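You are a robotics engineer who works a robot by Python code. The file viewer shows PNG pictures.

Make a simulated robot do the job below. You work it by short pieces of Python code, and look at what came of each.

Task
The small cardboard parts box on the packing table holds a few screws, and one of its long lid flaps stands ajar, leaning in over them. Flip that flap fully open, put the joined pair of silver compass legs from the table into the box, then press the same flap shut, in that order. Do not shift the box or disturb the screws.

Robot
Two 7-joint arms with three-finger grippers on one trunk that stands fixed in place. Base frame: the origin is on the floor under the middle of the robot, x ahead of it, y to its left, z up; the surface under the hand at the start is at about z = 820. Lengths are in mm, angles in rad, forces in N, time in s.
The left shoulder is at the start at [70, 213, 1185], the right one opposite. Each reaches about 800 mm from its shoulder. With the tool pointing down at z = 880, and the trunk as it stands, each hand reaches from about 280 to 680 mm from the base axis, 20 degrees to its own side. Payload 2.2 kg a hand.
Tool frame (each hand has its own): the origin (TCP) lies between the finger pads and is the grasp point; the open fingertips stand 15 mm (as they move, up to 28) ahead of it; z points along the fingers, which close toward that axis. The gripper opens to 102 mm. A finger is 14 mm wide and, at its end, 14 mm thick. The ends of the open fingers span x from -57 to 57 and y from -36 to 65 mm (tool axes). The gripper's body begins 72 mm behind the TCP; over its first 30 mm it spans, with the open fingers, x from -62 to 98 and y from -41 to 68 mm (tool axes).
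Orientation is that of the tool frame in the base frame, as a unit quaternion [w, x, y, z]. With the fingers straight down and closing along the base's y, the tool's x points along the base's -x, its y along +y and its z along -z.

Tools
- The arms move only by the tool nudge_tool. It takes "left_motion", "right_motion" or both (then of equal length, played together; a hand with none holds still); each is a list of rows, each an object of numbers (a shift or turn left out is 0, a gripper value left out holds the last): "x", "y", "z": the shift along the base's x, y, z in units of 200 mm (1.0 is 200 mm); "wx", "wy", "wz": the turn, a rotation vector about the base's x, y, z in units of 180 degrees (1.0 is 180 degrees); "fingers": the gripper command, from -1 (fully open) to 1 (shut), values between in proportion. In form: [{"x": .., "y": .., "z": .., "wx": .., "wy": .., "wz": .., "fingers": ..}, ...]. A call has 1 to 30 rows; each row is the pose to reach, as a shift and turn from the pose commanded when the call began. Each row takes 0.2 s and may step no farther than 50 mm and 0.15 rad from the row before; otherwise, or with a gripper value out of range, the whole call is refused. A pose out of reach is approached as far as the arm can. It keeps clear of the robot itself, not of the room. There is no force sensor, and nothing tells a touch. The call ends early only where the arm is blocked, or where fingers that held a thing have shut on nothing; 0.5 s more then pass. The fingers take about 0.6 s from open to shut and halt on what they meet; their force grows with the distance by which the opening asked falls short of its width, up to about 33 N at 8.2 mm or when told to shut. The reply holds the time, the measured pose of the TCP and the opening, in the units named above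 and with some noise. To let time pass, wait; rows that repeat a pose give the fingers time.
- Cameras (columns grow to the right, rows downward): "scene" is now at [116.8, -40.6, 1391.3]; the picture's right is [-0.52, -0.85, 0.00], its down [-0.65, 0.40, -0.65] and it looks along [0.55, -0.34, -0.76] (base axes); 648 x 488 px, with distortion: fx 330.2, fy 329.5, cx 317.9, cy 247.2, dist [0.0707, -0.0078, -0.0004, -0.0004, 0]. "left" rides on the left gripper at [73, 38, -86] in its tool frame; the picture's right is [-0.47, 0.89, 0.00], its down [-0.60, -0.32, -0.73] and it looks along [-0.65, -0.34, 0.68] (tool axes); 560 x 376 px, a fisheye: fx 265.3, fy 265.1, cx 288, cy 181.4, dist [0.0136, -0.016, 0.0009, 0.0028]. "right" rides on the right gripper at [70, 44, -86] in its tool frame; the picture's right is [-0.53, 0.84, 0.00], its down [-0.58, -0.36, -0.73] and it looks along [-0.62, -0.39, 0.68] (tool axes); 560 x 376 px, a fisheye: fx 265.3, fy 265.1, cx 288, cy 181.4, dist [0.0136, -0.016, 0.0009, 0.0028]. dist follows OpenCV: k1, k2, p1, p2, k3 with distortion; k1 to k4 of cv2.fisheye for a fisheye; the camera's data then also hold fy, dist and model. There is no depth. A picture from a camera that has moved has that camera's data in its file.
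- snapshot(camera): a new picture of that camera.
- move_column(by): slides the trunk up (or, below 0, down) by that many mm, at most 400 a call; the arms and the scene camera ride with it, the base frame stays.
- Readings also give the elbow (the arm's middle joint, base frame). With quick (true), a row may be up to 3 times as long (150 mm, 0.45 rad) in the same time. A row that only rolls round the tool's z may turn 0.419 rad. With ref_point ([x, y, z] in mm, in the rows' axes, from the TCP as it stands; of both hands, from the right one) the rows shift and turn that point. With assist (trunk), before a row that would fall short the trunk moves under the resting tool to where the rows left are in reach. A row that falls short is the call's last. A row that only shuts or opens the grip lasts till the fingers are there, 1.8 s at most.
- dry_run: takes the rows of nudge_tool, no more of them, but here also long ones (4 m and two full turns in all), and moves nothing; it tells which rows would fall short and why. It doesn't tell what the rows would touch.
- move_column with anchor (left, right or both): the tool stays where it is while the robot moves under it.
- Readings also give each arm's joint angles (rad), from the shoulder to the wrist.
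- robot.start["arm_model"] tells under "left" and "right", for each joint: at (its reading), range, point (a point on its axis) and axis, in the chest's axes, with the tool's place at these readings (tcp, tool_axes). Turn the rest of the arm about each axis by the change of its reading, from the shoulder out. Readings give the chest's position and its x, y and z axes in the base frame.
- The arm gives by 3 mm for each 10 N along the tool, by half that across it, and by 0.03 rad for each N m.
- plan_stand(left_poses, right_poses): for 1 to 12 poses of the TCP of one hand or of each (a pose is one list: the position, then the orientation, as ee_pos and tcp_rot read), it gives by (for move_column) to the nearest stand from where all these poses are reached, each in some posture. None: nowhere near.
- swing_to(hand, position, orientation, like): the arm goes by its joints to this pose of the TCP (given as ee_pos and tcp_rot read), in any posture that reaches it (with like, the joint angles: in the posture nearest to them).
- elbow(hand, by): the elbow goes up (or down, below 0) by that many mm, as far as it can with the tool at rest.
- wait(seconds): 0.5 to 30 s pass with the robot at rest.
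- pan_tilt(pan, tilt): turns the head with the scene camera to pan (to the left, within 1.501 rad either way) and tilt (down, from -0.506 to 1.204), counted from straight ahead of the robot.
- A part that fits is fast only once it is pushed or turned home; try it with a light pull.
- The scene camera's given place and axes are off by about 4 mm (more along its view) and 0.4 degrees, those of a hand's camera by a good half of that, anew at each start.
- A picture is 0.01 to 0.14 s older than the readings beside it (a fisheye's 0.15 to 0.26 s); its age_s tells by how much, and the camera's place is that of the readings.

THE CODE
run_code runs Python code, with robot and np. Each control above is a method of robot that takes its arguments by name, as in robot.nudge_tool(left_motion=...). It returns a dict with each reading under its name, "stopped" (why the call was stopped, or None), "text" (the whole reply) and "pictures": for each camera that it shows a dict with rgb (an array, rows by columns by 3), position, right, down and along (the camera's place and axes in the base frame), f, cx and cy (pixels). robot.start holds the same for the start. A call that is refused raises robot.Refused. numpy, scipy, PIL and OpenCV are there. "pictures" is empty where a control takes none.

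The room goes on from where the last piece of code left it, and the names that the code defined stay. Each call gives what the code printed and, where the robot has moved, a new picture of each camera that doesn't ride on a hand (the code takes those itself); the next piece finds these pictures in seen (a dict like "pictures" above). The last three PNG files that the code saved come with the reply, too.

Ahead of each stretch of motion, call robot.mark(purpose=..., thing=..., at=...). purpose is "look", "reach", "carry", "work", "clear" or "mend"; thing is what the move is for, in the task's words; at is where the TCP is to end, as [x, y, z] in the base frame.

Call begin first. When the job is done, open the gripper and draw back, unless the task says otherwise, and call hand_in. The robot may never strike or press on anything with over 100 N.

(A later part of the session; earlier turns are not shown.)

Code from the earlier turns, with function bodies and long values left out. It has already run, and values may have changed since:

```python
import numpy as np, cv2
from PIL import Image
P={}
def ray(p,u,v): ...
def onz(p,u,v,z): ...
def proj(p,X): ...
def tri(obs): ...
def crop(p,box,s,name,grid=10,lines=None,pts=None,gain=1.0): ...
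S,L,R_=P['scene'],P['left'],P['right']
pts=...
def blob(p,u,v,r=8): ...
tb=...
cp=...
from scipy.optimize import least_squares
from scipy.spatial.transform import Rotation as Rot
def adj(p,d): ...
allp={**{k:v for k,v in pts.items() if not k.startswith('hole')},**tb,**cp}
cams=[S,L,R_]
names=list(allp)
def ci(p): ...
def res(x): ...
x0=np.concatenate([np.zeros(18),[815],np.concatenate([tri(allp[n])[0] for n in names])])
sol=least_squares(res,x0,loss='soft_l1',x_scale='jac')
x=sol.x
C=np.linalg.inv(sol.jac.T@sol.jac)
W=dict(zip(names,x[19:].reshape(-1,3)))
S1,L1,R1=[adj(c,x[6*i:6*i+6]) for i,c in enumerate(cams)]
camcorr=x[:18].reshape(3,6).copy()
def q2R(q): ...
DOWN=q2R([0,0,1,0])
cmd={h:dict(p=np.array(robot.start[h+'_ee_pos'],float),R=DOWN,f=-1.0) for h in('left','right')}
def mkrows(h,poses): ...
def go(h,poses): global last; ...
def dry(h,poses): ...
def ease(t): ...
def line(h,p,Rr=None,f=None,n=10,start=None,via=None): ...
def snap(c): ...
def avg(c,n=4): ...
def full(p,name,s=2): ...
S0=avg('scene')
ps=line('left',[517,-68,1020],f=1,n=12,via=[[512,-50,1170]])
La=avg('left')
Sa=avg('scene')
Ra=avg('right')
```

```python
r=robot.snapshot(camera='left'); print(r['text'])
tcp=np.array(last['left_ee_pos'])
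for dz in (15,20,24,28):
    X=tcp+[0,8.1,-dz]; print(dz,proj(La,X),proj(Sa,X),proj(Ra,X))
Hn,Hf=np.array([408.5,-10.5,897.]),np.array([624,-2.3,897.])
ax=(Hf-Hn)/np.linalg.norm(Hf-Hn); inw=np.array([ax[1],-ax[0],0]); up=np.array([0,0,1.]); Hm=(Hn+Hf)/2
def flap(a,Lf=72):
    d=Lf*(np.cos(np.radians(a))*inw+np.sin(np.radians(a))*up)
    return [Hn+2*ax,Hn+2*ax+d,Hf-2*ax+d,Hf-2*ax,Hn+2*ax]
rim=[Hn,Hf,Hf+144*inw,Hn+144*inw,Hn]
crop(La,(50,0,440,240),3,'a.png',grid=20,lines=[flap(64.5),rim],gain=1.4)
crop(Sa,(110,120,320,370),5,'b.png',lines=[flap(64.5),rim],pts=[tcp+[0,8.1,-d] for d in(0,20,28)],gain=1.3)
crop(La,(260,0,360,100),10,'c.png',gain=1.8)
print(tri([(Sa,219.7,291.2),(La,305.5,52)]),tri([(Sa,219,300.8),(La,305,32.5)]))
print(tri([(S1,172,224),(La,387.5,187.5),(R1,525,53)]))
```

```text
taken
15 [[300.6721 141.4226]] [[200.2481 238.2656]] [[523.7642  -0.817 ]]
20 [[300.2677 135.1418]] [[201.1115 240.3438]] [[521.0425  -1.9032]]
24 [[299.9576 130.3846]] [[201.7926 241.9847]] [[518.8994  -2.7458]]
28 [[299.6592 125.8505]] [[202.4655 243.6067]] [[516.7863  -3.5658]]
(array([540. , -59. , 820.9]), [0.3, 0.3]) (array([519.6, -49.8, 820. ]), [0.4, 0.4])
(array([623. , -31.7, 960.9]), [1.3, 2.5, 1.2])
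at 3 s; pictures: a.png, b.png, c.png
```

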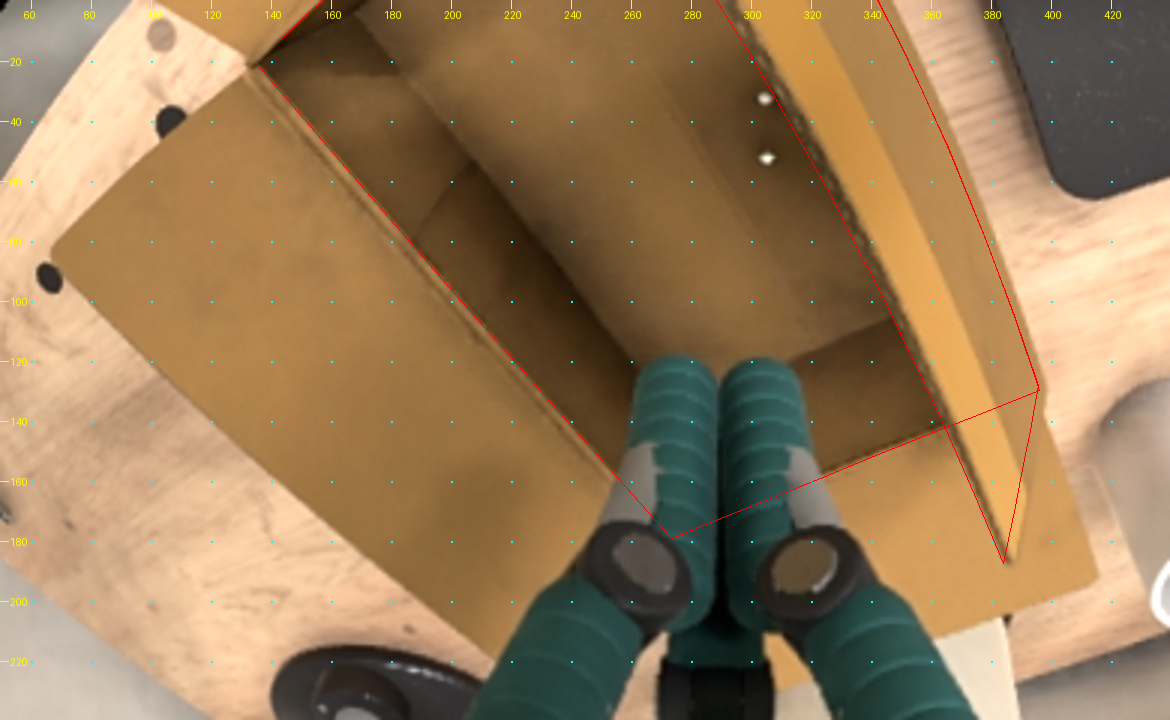

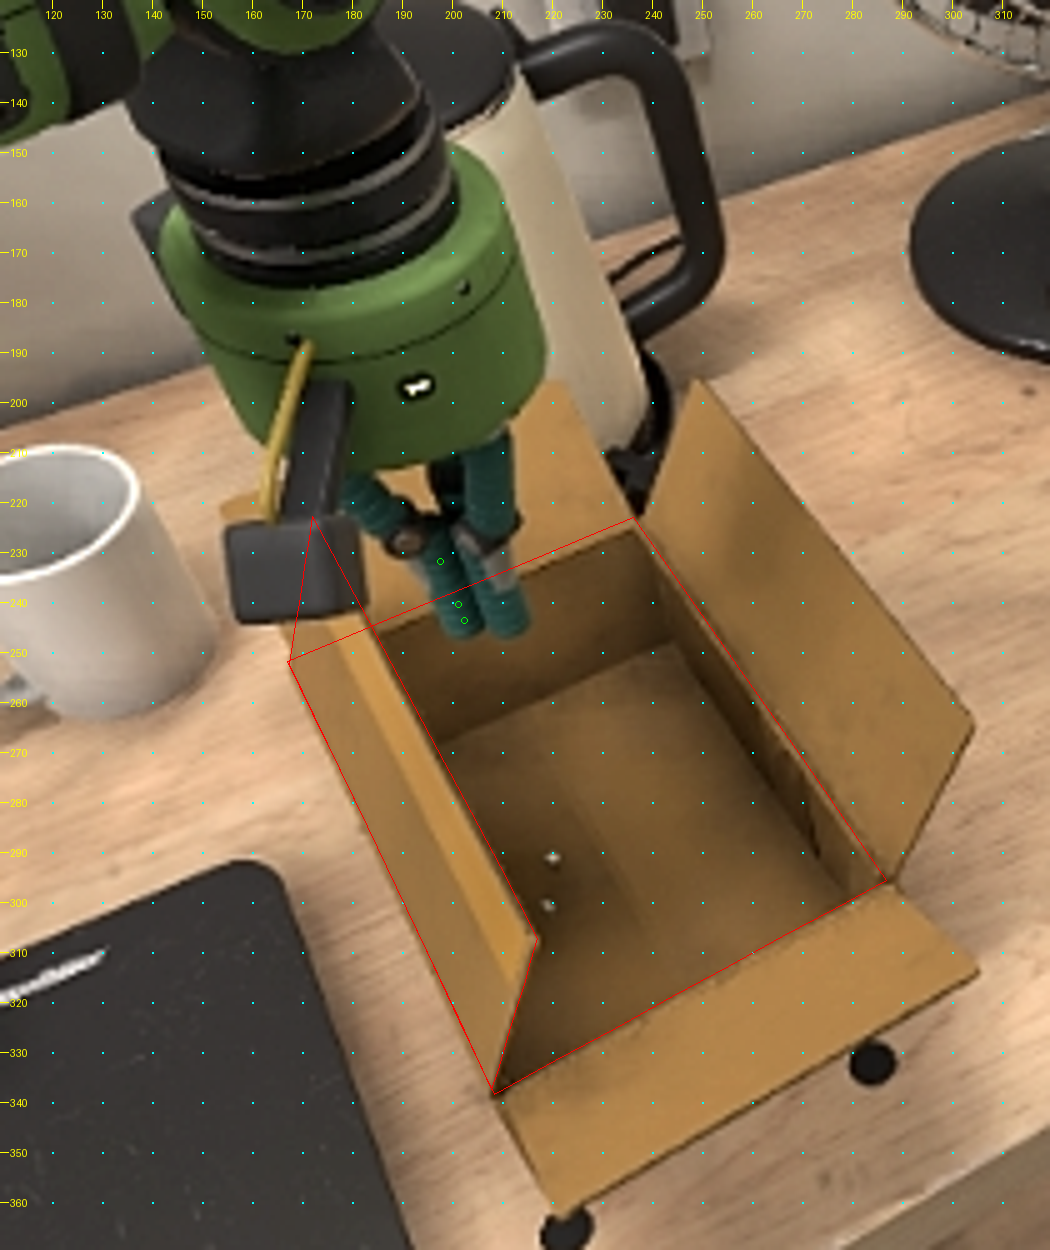

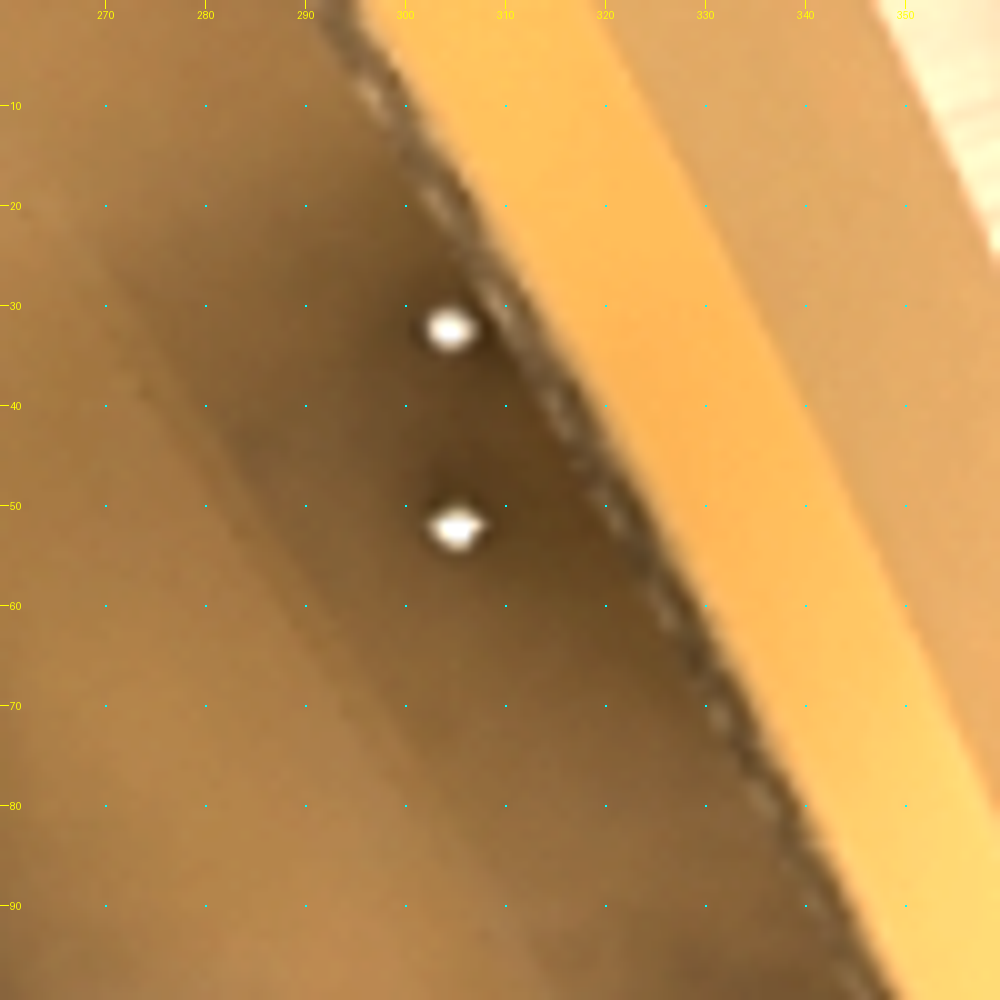

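```python
def open_tcp(a):
    c,s=np.cos(np.radians(a)),np.sin(np.radians(a))
    if a<=90: X=Hm+72*(c*inw+s*up)-13*up+1.5*inw
    else: X=Hm+59*(c*inw+s*up)+1.5*(s*inw-c*up)
    return X+np.array([0,-14.5,27])
print([ (a,open_tcp(a).round(1)) for a in (64,80,90,105,120,150,180)])
robot.mark(purpose='reach',thing='ajar long lid flap',at=[517,-63,975])
go('left',line('left',[517,-63,975],n=5,via=[[517,-68,980]]))
robot.mark(purpose='work',thing='ajar long lid flap',at=open_tcp(105).tolist())
go('left',[(np.array([517.3,-58,975]),DOWN,1)]+[(open_tcp(a),DOWN,1) for a in np.linspace(65,105,10)])
def shift(A,B,box):
    x0,y0,x1,y1=box
    g=lambda p:cv2.GaussianBlur(p['rgb'][y0:y1,x0:x1].astype(np.float32)@np.array([0,0,1],np.float32)/(p['rgb'][y0:y1,x0:x1].astype(np.float32).sum(2)+30),(0,0),0.8)
    M=np.eye(2,3,dtype=np.float32)
    cc,M=cv2.findTransformECC(g(A),g(B),M,cv2.MOTION_TRANSLATION,(3,100,1e-5),None,1)
    return M[:,2].round(2),round(cc,3)
def check(a,hand='left'):
    global Sb,Lb
    Sb=avg('scene');Lb=avg(hand)
    print('box px shift',shift(S0,Sb,(280,250,315,325)),shift(S0,Sb,(205,343,245,359)))
    crop(Sb,(90,150,320,380),5,'b.png',lines=[flap(a),rim],gain=1.3)
    crop(Lb,(0,0,560,376),2,'a.png',grid=20,lines=[flap(a),rim],gain=1.3)
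check(105)
```

```text
[(64, array([517.5, -53.9, 975.7])), (80, array([516.8, -34.9, 981.9])), (90, array([516.3, -22.4, 983. ])), (105, array([515.7,  -7.1, 981.4])), (120, array([515.2,   7.3, 975.8])), (150, array([514.3,  29.4, 954.8])), (180, array([514. ,  38.1, 925.5]))]
stopped None t 4.2 pos [517.5, -63.1, 975.0] cmd [517. -63. 975.] rot [0.0, -0.001, 1.0, 0.001] w 0.0 elbow [365.2, 169.0, 1225.2] chest [-0.9, 1.6, 1184.1]
stopped None t 6.8 pos [517.1, -8.3, 981.6] cmd [515.7  -7.1 981.4] rot [0.0, -0.001, 1.0, 0.001] w 0.0 elbow [368.2, 224.3, 1235.0] chest [-1.0, 1.6, 1184.1]
Traceback (most recent call last):
  File "code7", line 24, in <module>
    check(105)
    ~~~~~^^^^^
  File "code7", line 21, in check
    print('box px shift',shift(S0,Sb,(280,250,315,325)),shift(S0,Sb,(205,343,245,359)))
                                                        ~~~~~^^^^^^^^^^^^^^^^^^^^^^^^^
  File "code7", line 16, in shift
    cc,M=cv2.findTransformECC(g(A),g(B),M,cv2.MOTION_TRANSLATION,(3,100,1e-5),None,1)
         ~~~~~~~~~~~~~~~~~~~~^^^^^^^^^^^^^^^^^^^^^^^^^^^^^^^^^^^^^^^^^^^^^^^^^^^^^^^^
cv2.error: OpenCV(4.12.0) /io/opencv/modules/video/src/ecc.cpp:589: error: (-7:Iterations do not converge) The algorithm stopped before its convergence. The correlation is going to be minimized. Images may be uncorrelated or non-overlapped in function 'findTransformECC'
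at 7 s; pictures: scene
```

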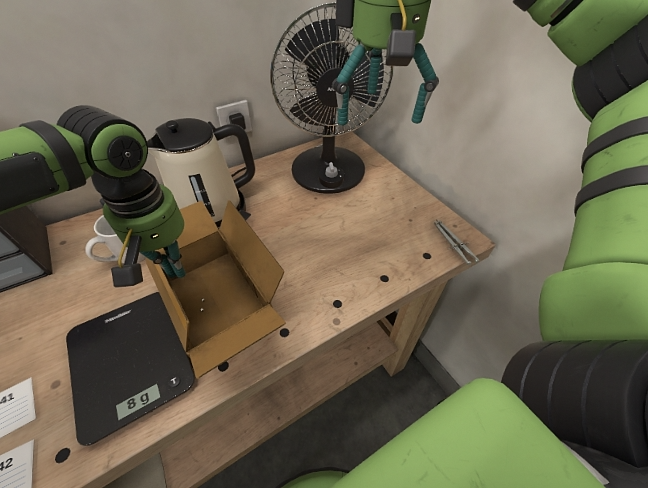

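```python
Sb=avg('scene');Lb=avg('left');Rb=avg('right')
crop(Sb,(110,180,320,390),5,'b.png',lines=[flap(105),rim],gain=1.4)
crop(Lb,(40,0,460,260),3,'a.png',grid=20,lines=[flap(105),rim],gain=1.4)
crop(Rb,(400,0,560,125),8,'c.png',lines=[rim],gain=1.4)
```

```text
at 7 s; pictures: b.png, a.png, c.png
```

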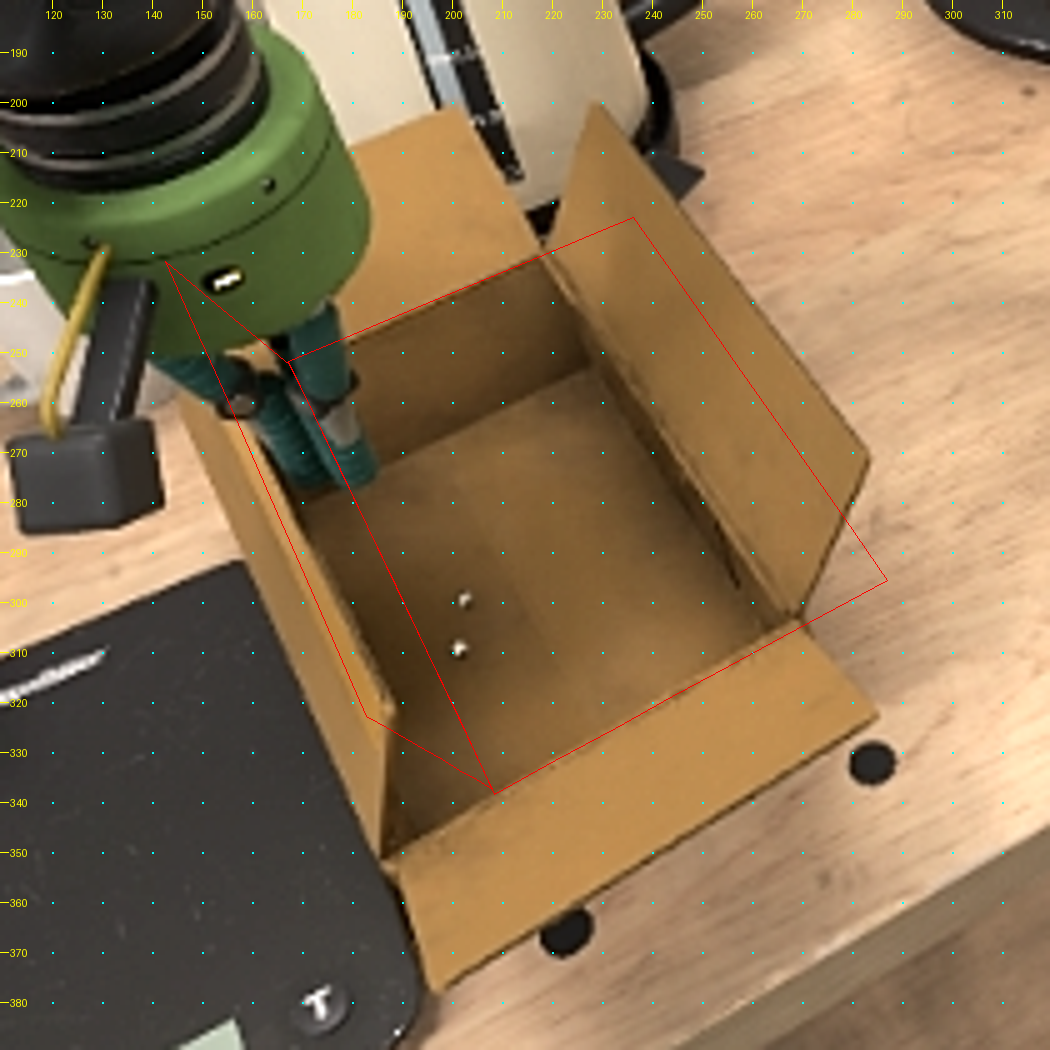

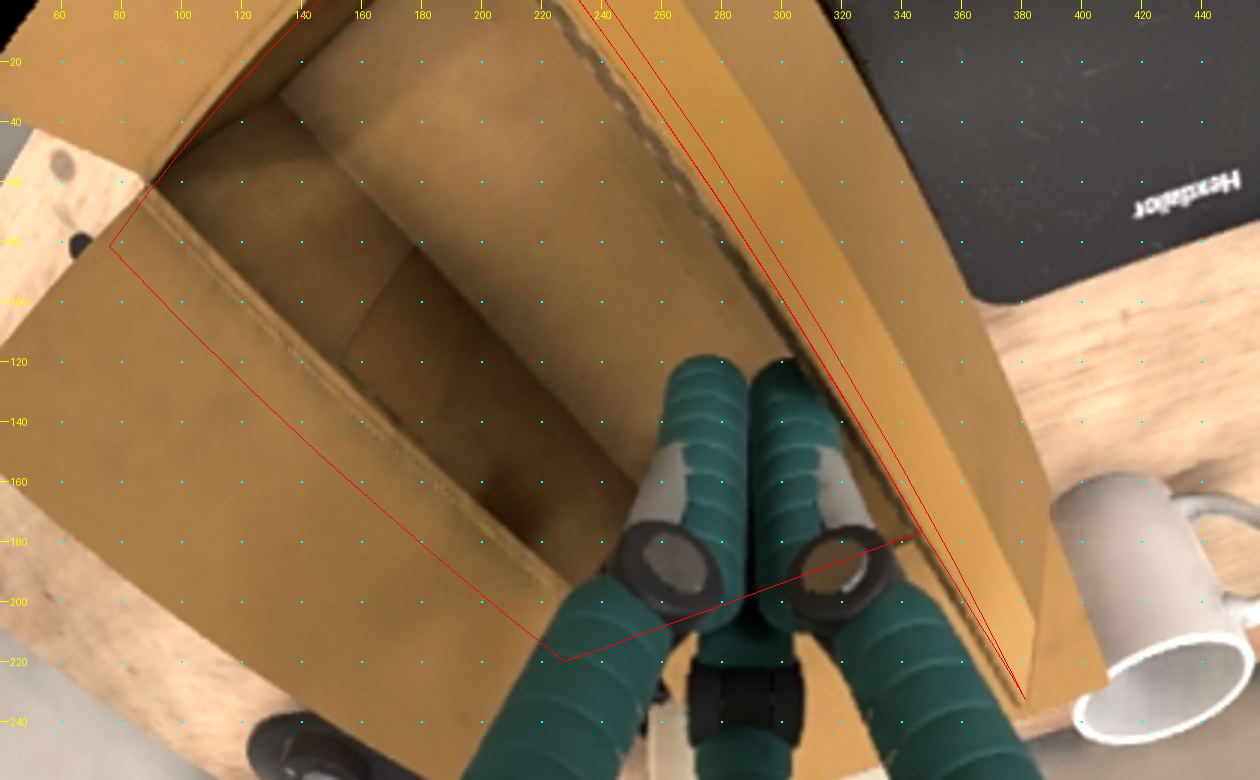

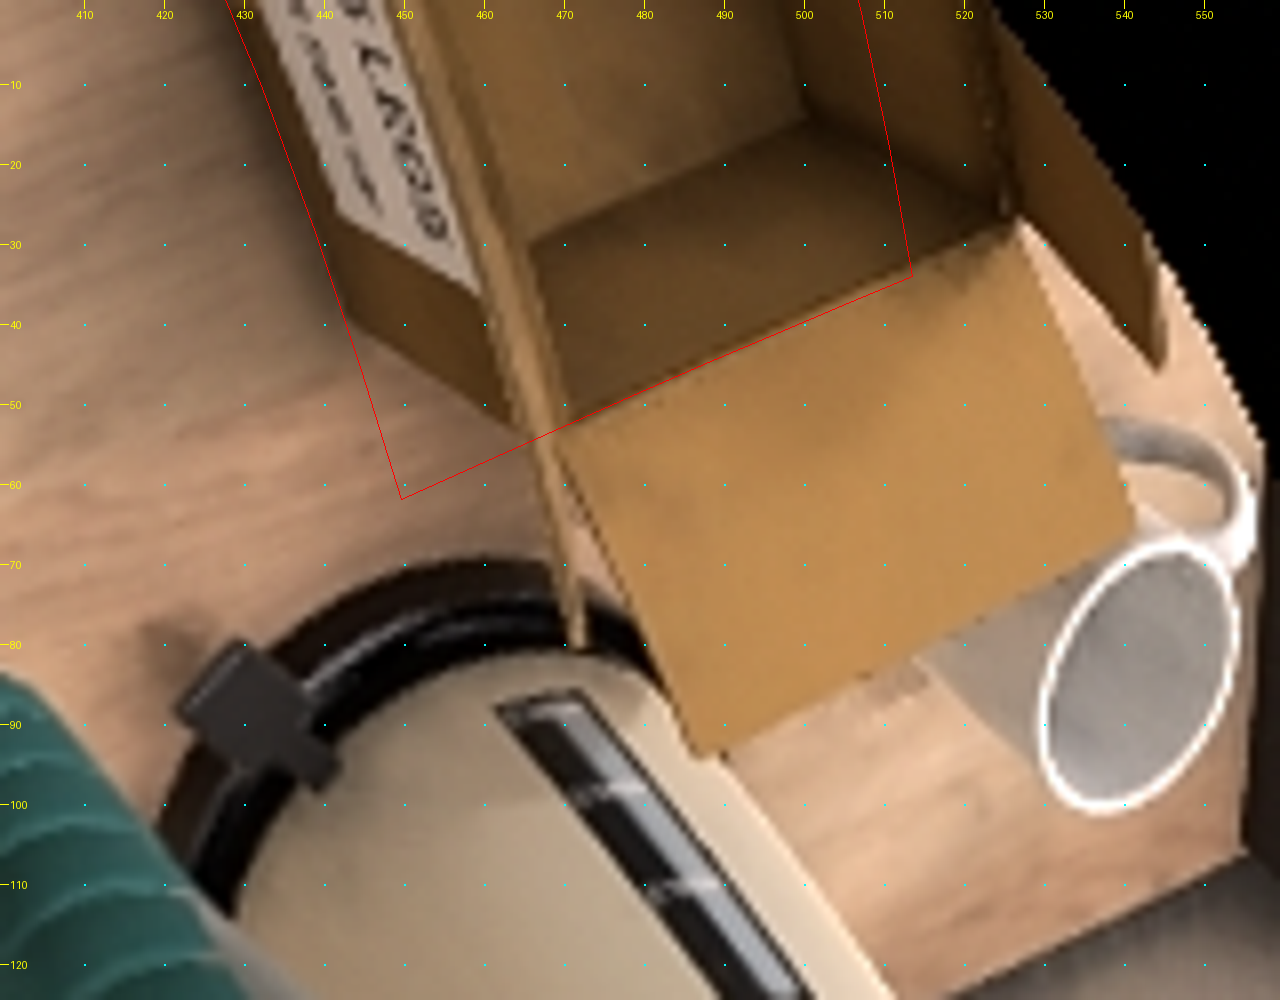

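```python
Rb1=adj(Rb,camcorr[2])
now={'flap far tip':[(Lb,381,236),(Rb1,544.5,46)],
'flap near tip':[(Sb,188.5,321.5)],
'hinge near':[(Sb,185.5,351.5)],
'hinge far':[(Rb1,526,27)],
'rim far right':[(Sb,218.5,229.5),(Rb1,469,53.5)],
'rim near right':[(Sb,269.5,303),(Lb,87,59)],
'rflap far tip':[(Sb,228.3,199.3),(Rb1,471.7,81)],
'rflap near tip':[(Sb,283.5,271.5)],
'farflap L':[(Lb,409.5,228),(Rb1,542,65)],
'farflap R':[(Sb,200.3,200),(Rb1,487,94.5)],
'nearflap R':[(Sb,285,322.5)],
'floor far right':[(Sb,227.5,252)]}
for k,v in now.items():
    if len(v)>1: print(k,*tri(v),(tri(v)[0]-W[k]).round(1))
Bc=Hm+72*inw-80*up
def fitbox(now,skip=('flap far tip','flap near tip')):
    def rs(x):
        r=[]
        for k,v in now.items():
            if k in skip: continue
            X=Rot.from_rotvec(x[3:]).apply(W[k]-Bc)+Bc+x[:3]
            for p,u,vv in v: r+=list(proj(p,X)[0]-[u,vv])
        return r
    s=least_squares(rs,np.zeros(6),loss='soft_l1',x_scale='jac'); print('shift',s.x[:3].round(1),'rot deg',np.degrees(s.x[3:]).round(2),'rms',np.sqrt(np.mean(s.fun**2)).round(2)); return s.x
bx=fitbox(now); print(Bc)
print('scale shift',shift(S0,Sb,(60,310,110,450)),shift(S0,Sb,(150,380,205,420)))
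print('scale corners',onz(S1,163,292,835),onz(S1,195,383,835),onz(S1,66,333,835),onz(S1,80,447,835))
print(last['text'])
```

```text
flap far tip [622.6  13.9 965.4] [3.0, 3.0] [ 1.5 46.7  4.4]
rim far right [ 626.5 -107.4  900.5] [0.2, 0.2] [ 1.1 38.8  3.5]
rim near right [ 410.8 -119.9  905.7] [0.3, 0.3] [-1.8 35.   8.7]
rflap far tip [ 630.6 -144.1  963.1] [0.2, 0.2] [ 4.3 41.9  3.3]
farflap L [683.2  39.2 933.1] [2.9, 2.9] [-3.6 42.3  4.1]
farflap R [ 693.7 -101.   932.4] [0.6, 0.6] [ 2.9 43.3  2.4]
shift [-3.2 35.3  5.9] rot deg [-1.56  0.16  1.05] rms 1.08
[518.9877 -78.3479 817.    ]
scale shift (array([ 0.05, -0.13], dtype=float32), 0.912) (array([-0.06, -0.05], dtype=float32), 0.969)
scale corners [586.2438  36.3725 835.    ] [381.0137  36.405  835.    ] [587.4075 200.601  835.    ] [381.3119 199.1666 835.    ]
clock: 6.8
left_ee_pos: [517.1, -8.3, 981.6]
left_tcp_rot: [0.0, -0.001, 1.0, 0.001]
left_width: 0.0
left_joint angles: [1.772, 0.129, -1.847, 1.288, 1.834, -1.396, 1.108]
left_elbow: [368.2, 224.3, 1235.0]
right_ee_pos: [464.4, -344.1, 1181.0]
right_tcp_rot: [0.0, 0.0, 1.0, 0.0]
right_width: 99.7
right_joint angles: [2.04, 1.0, -1.539, 1.494, -1.333, 2.011, -2.59]
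right_elbow: [237.2, -454.8, 1271.9]
left joints allow a turn about the tool's z of: [4.014, -1.92]
trunk travel left (down, up): [-722.0, 218.0]
chest position: [-1.0, 1.6, 1184.1]
chest axes: [[1.0, 0.0, 0.0001], [0.0, 1.0, -0.0001], [-0.0001, 0.0001, 1.0]]
head pan, tilt: [-0.546, 0.867]
at 7 s; pictures: none, as the robot has not moved
```

```python
robot.mark(purpose='mend',thing='cardboard parts box',at=[516,-25,977])
go('left',line('left',[516,-25,977],n=7))
Sb=avg('scene');Lb=avg('left');Rb=adj(avg('right'),camcorr[2])
off=np.array([0,35,0])
ov=[np.array(flap(64.5))+off,np.array(rim)+off]
crop(Sb,(110,180,320,420),5,'b.png',lines=ov,gain=1.4)
crop(Lb,(40,0,460,260),3,'a.png',grid=20,lines=ov,gain=1.4)
crop(Rb,(400,0,560,125),8,'c.png',lines=ov,gain=1.4)
```

```text
stopped None t 8.5 pos [516.7, -24.6, 977.5] cmd [516. -25. 977.] rot [0.0, -0.001, 1.0, 0.001] w 0.0 elbow [369.7, 211.1, 1231.2] chest [-0.9, 1.5, 1184.1]
at 9 s; pictures: scene, b.png, a.png, c.png
```

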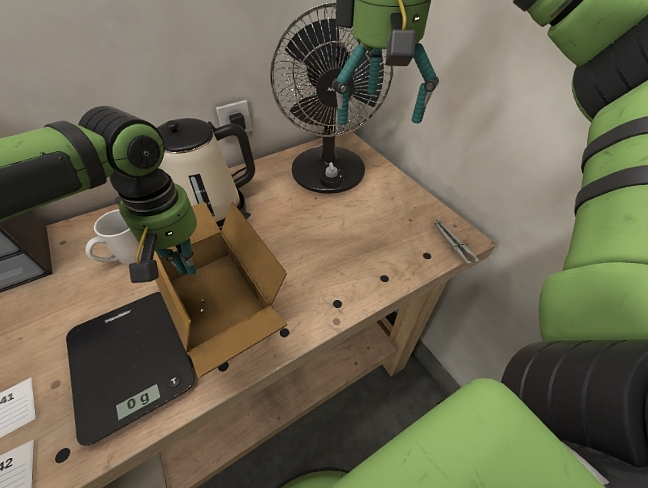

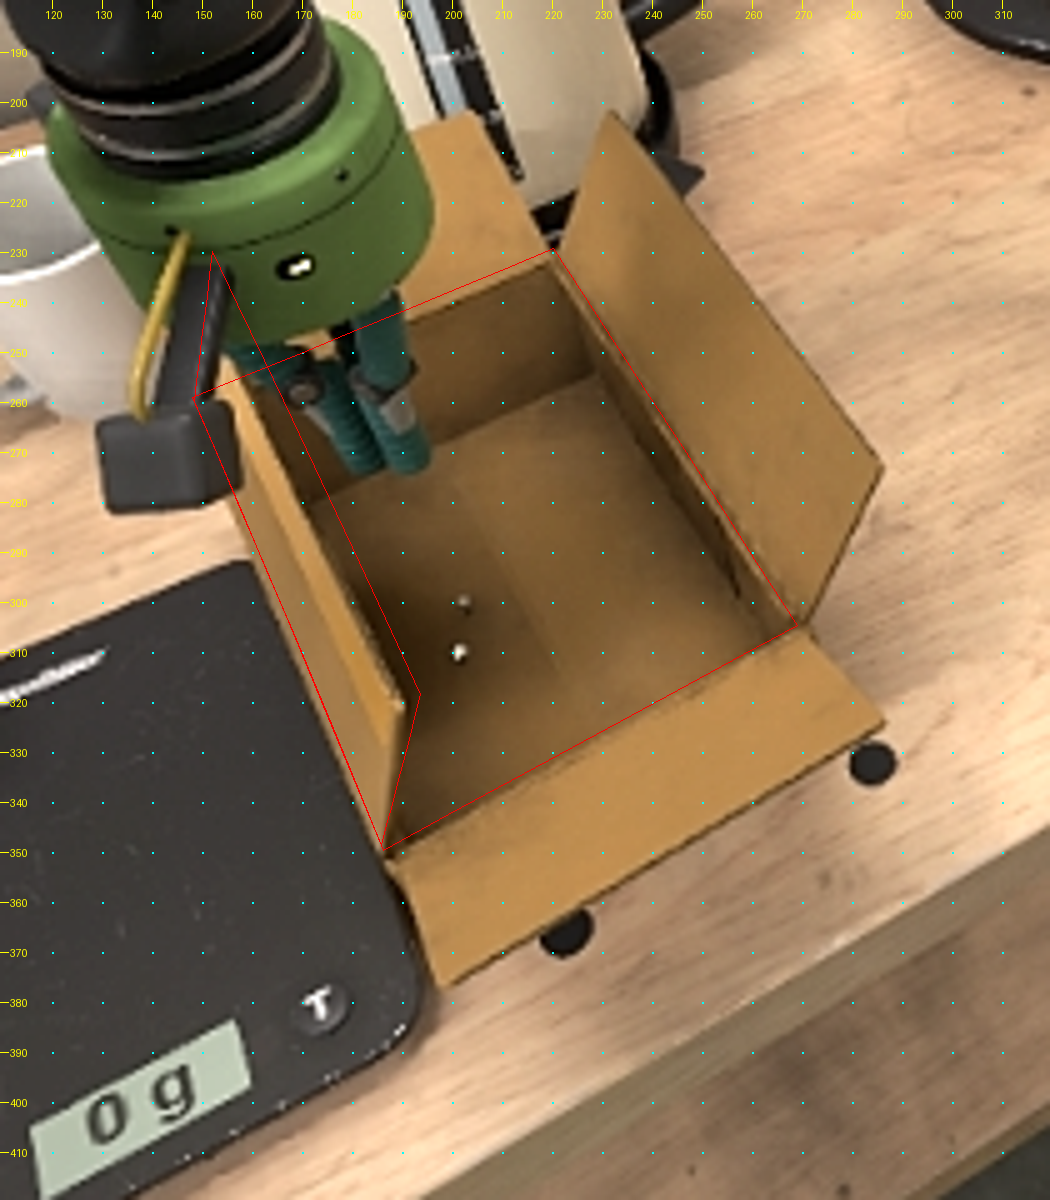

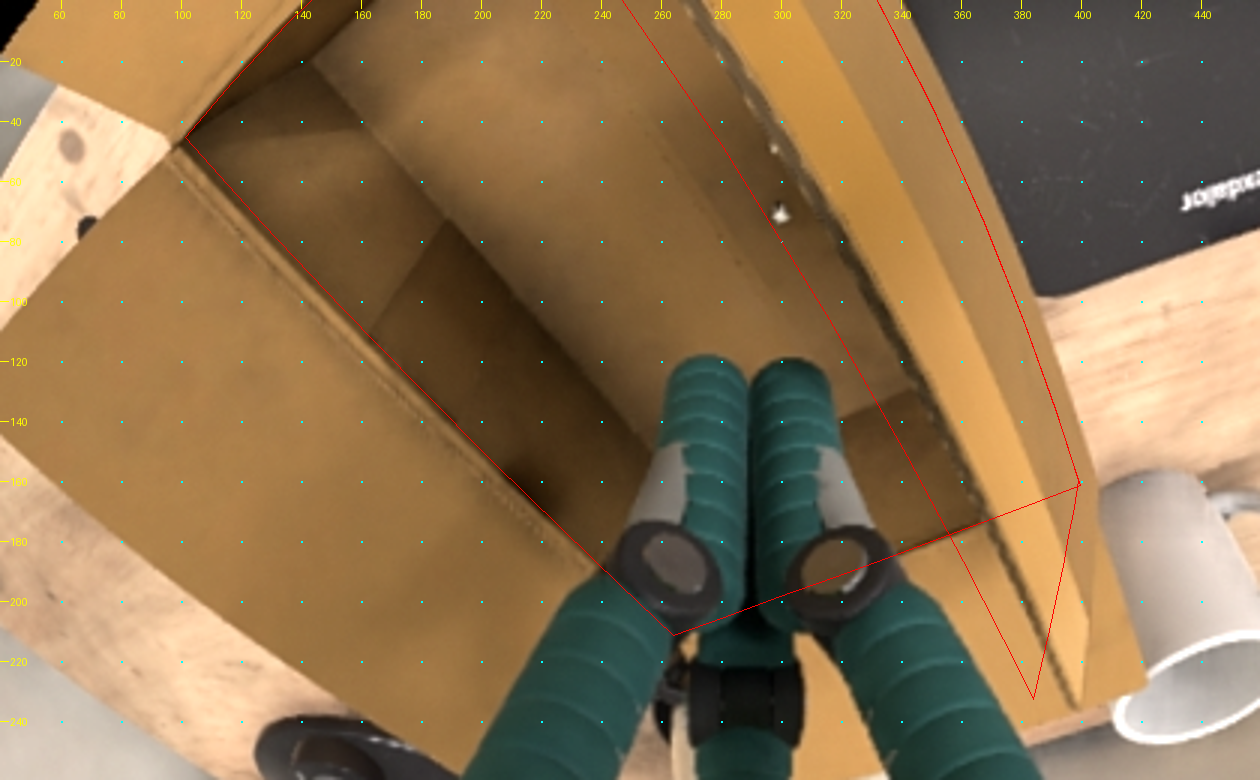

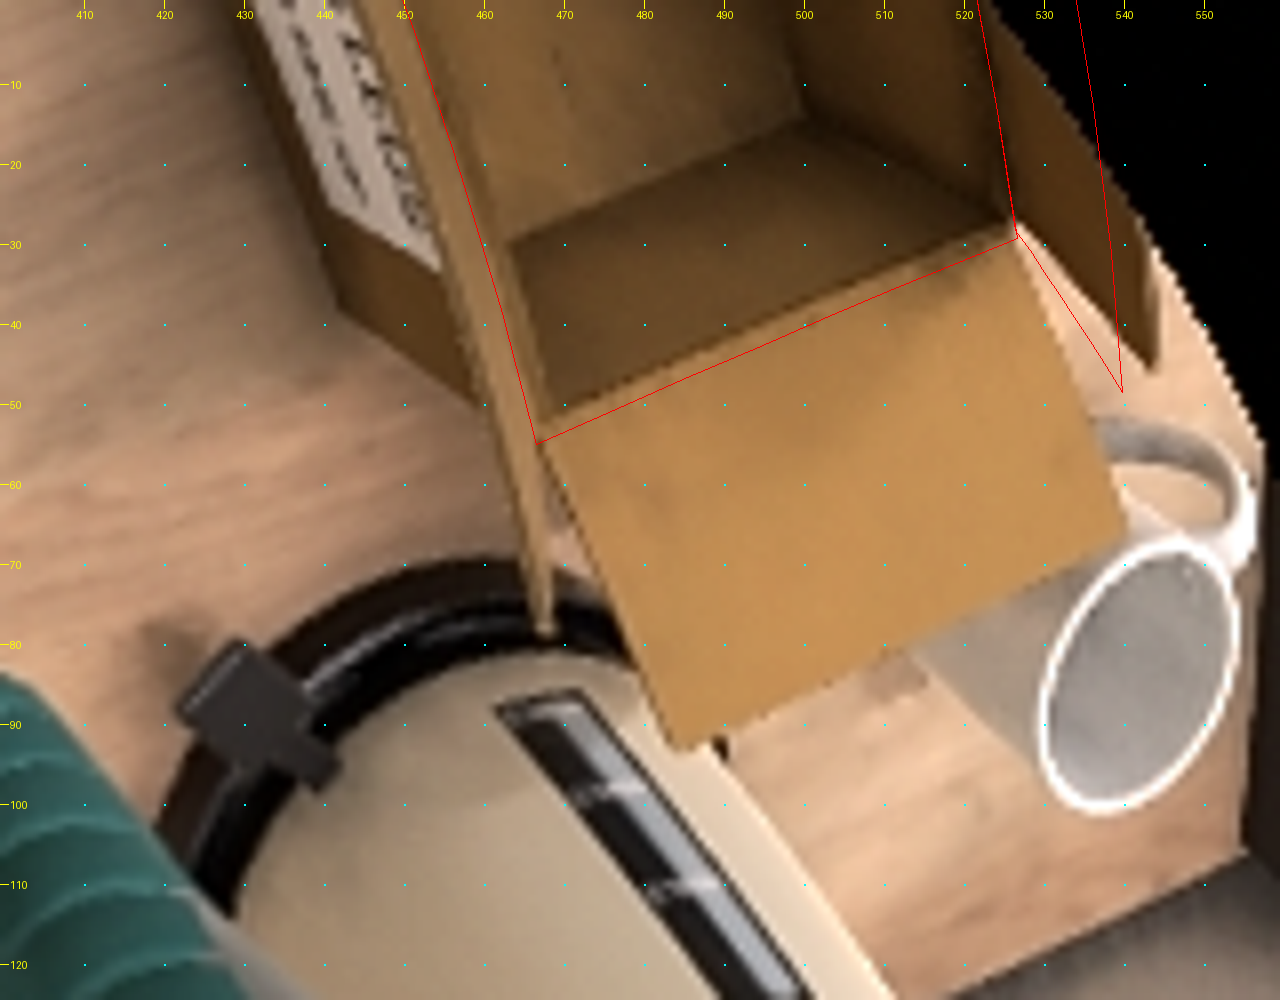

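```python
def corner_shift(A,B,X,guess,r=9):
    # where box corner X (seen in A) is now in B: template match on a chroma image, sub-pixel
    def g(p):
        a=p['rgb'].astype(np.float32); c=a[...,2]/(a[...,0]+8)
        return cv2.resize(np.clip((c-0.42)/0.2,0,1),None,fx=5,fy=5,interpolation=cv2.INTER_CUBIC)
    ga,gb=g(A),g(B); u=proj(A,X)[0]; v=proj(B,X+guess)[0]
    U=np.round(u*5+2).astype(int);V=np.round(v*5+2).astype(int);k=r*5;m=25
    T=ga[U[1]-k:U[1]+k,U[0]-k:U[0]+k];I=gb[V[1]-k-m:V[1]+k+m,V[0]-k-m:V[0]+k+m]
    M=cv2.matchTemplate(I,T,cv2.TM_CCOEFF_NORMED);_,mx,_,loc=cv2.minMaxLoc(M)
    w=u+(V+np.array(loc)-m-U)/5
    return onz(B,*w,X[2])-X,mx
def boxpose(B,guess=(0,0,0),keys=('rflap far tip','rflap near tip','farflap R','nearflap R','rim near right','nearflap L'),show=True):
    A=[];b=[]
    for k in keys:
        d,q=corner_shift(S0,B,W[k],np.array(guess,float))
        if show: print('  ',k,d[:2].round(1),round(q,2))
        if q>0.88:
            e=W[k]-Bc;A+=[[1,0,-e[1]],[0,1,e[0]]];b+=list(d[:2])
    s=np.linalg.lstsq(np.array(A),np.array(b),rcond=None)[0]
    print('box dx,dy,yaw',s[:2].round(1),np.degrees(s[2]).round(2),'n',len(b)//2);return s
W['nearflap L']=onz(S1,221,363,933)
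bp=boxpose(Sb,(-2,35,0))
Tb=lambda X,s:Rot.from_rotvec([0,0,s[2]]).apply(np.array(X)-Bc)+Bc+[s[0],s[1],0]
yaw0=np.arctan2(ax[1],ax[0])
rfl=[W['rim near right'],W['rflap near tip'],W['rflap far tip'],W['rim far right']]
def hold_pose(s,tilt=31.8):
    Rr=Rot.from_rotvec([0,0,yaw0+s[2]])*Rot.from_rotvec([np.radians(tilt),0,0])*DOWN
    p=Tb((rfl[1]+rfl[2])/2,s)+Rr.apply([0,-2.8,0])
    return p,Rr
hp,hR=hold_pose(bp); pre=hp-hR.apply([0,0,55]); print(hp,pre)
fw=lambda w:1-2*w/102
ps=line('right',pre,hR,fw(46),n=12,via=[pre-hR.apply([0,0,80])])
dry('right',ps+[(hp,hR,fw(46))])
```

```text
rflap far tip [-19.6  32.9] 0.39
   rflap near tip [-0.  34.3] 0.99
   farflap R [-4.8 32. ] 0.8
   nearflap R [-0.  33.4] 0.92
   rim near right [-0.5 35. ] 0.97
   nearflap L [-1.5 35.5] 0.82
box dx,dy,yaw [-1.6 36.2] 0.88 n 3
[ 520.912  -155.8248  958.6574] [ 522.4583 -184.7661 1005.4015]
every row is in reach
at 9 s; pictures: scene
```

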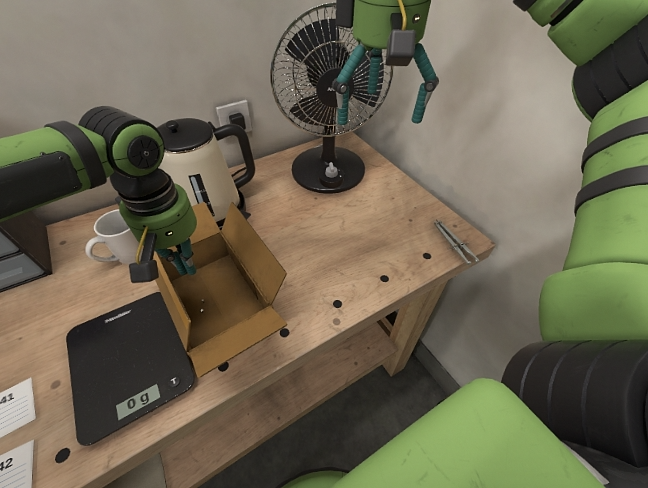

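```python
now={'rflap far tip':[(Sb,231.3,201),(Rb,467.5,79.5)],'rflap near tip':[(Sb,286.3,273)],'farflap R':[(Sb,203.5,201.3),(Rb,484,93.7)],'nearflap R':[(Sb,286.5,323.5)],
'rim near right':[(Sb,270,305)],'hinge near':[(Sb,186.3,350.5)],'farflap L':[(Rb,540.5,65.7)],'rim far right':[(Sb,220,230.5)]}
fitbox(now)
bp=np.array([-1.8,36.2,np.radians(0.9)])
hp,hR=hold_pose(bp); pre=hp-hR.apply([0,0,55])
robot.mark(purpose='mend',thing='cardboard parts box',at=hp.tolist())
go('right',line('right',pre,hR,fw(46),n=12,via=[pre-hR.apply([0,0,80])]))
Sb=avg('scene');Lb=avg('left');Rb=avg('right')
ov=[Tb(rfl,bp),Tb(rim,bp)]
crop(Lb,(0,0,560,376),2,'a.png',grid=20,lines=ov,gain=1.4)
crop(Rb,(0,0,560,376),2,'c.png',grid=20,lines=ov,gain=1.4)
```

```text
shift [-0.5 36.1 -0.5] rot deg [ 0.14 -0.09  0.86] rms 0.28
stopped None t 11.3 pos [522.3, -184.5, 1006.2] cmd [ 522.3 -184.7 1005.4] rot [-0.006, -0.025, 0.962, 0.273] w 43.6 elbow [279.2, -431.2, 1190.4] chest [-0.7, 1.5, 1184.5]
at 11 s; pictures: scene, a.png, c.png
```

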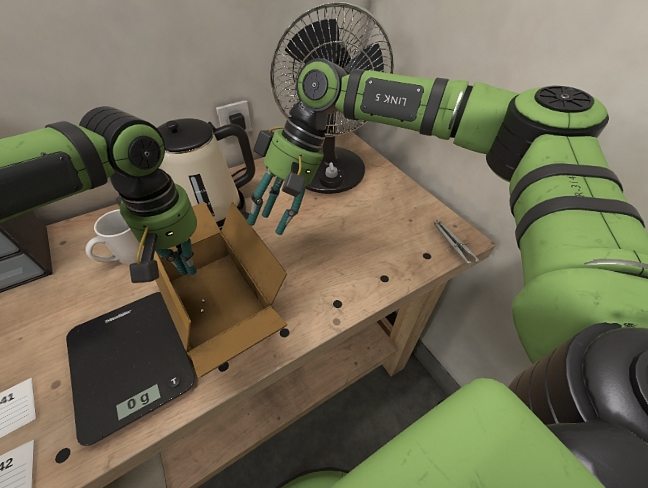

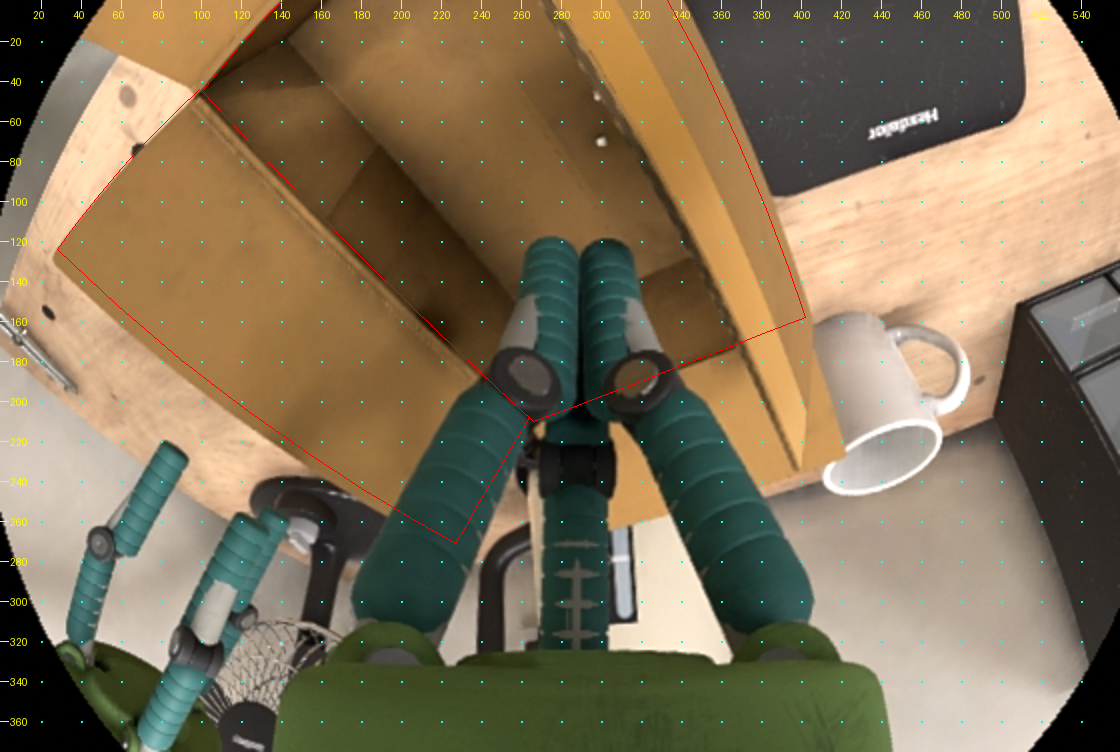

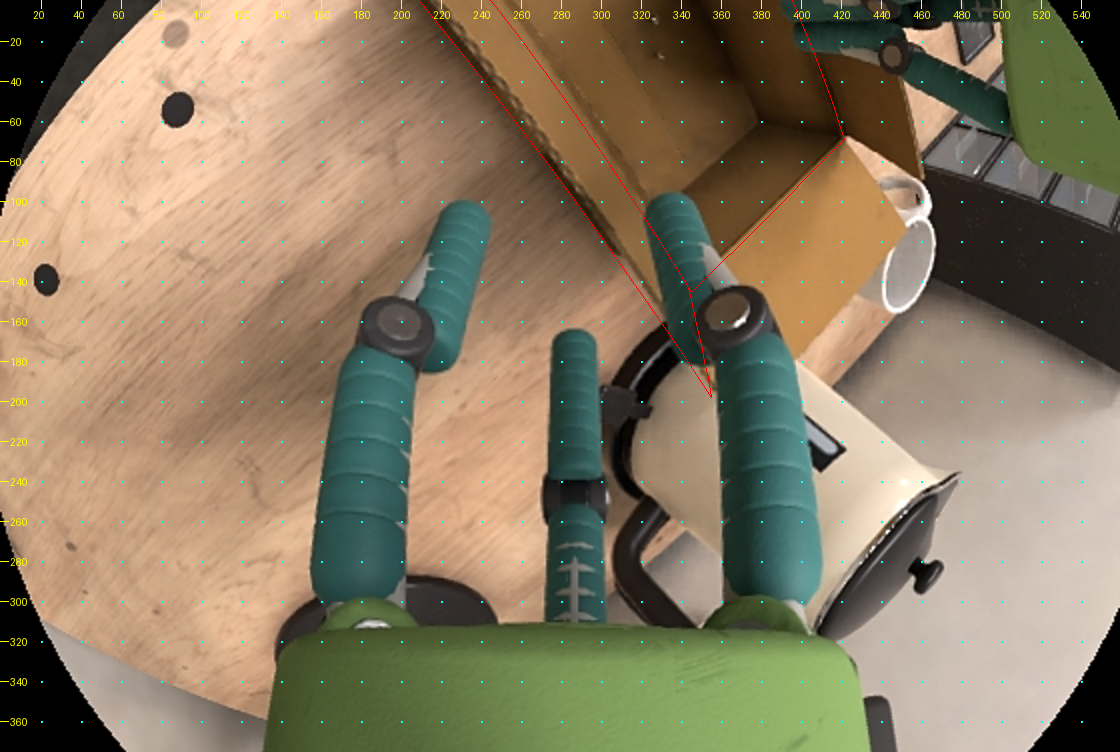

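```python
hp=hp+hR.apply([0,0.5,0])
ps=line('right',hp,n=6)
ps+=[(hp,hR,fw(w)) for w in (30,18,13)]+[(hp,hR,1.0)]
go('right',ps)
Sb=avg('scene');Lb=avg('left');Rb=avg('right')
crop(Lb,(0,0,560,376),2,'a.png',grid=20,lines=ov,gain=1.4)
crop(Rb,(0,0,560,376),2,'c.png',grid=20,lines=ov,gain=1.4)
crop(Sb,(110,180,320,420),5,'b.png',lines=ov,gain=1.4)
boxpose(Sb,(0,35,0))
```

```text
stopped None t 14.6 pos [518.5, -155.4, 959.0] cmd [ 520.7 -155.4  958.9] rot [-0.007, -0.025, 0.962, 0.273] w 4.4 elbow [292.4, -420.0, 1167.9] chest [-0.9, 1.6, 1184.5]
   rflap far tip [-18.5  31.7] 0.39
   rflap near tip [ 0.5 30.7] 0.95
   farflap R [-3.7 31.7] 0.81
   nearflap R [-0.  31.7] 0.91
   rim near right [-0.7 32.8] 0.96
   nearflap L [-1.4 32.8] 0.81
box dx,dy,yaw [-0.6 32.4] 0.32 n 3
at 15 s; pictures: scene, a.png, c.png, b.png
```

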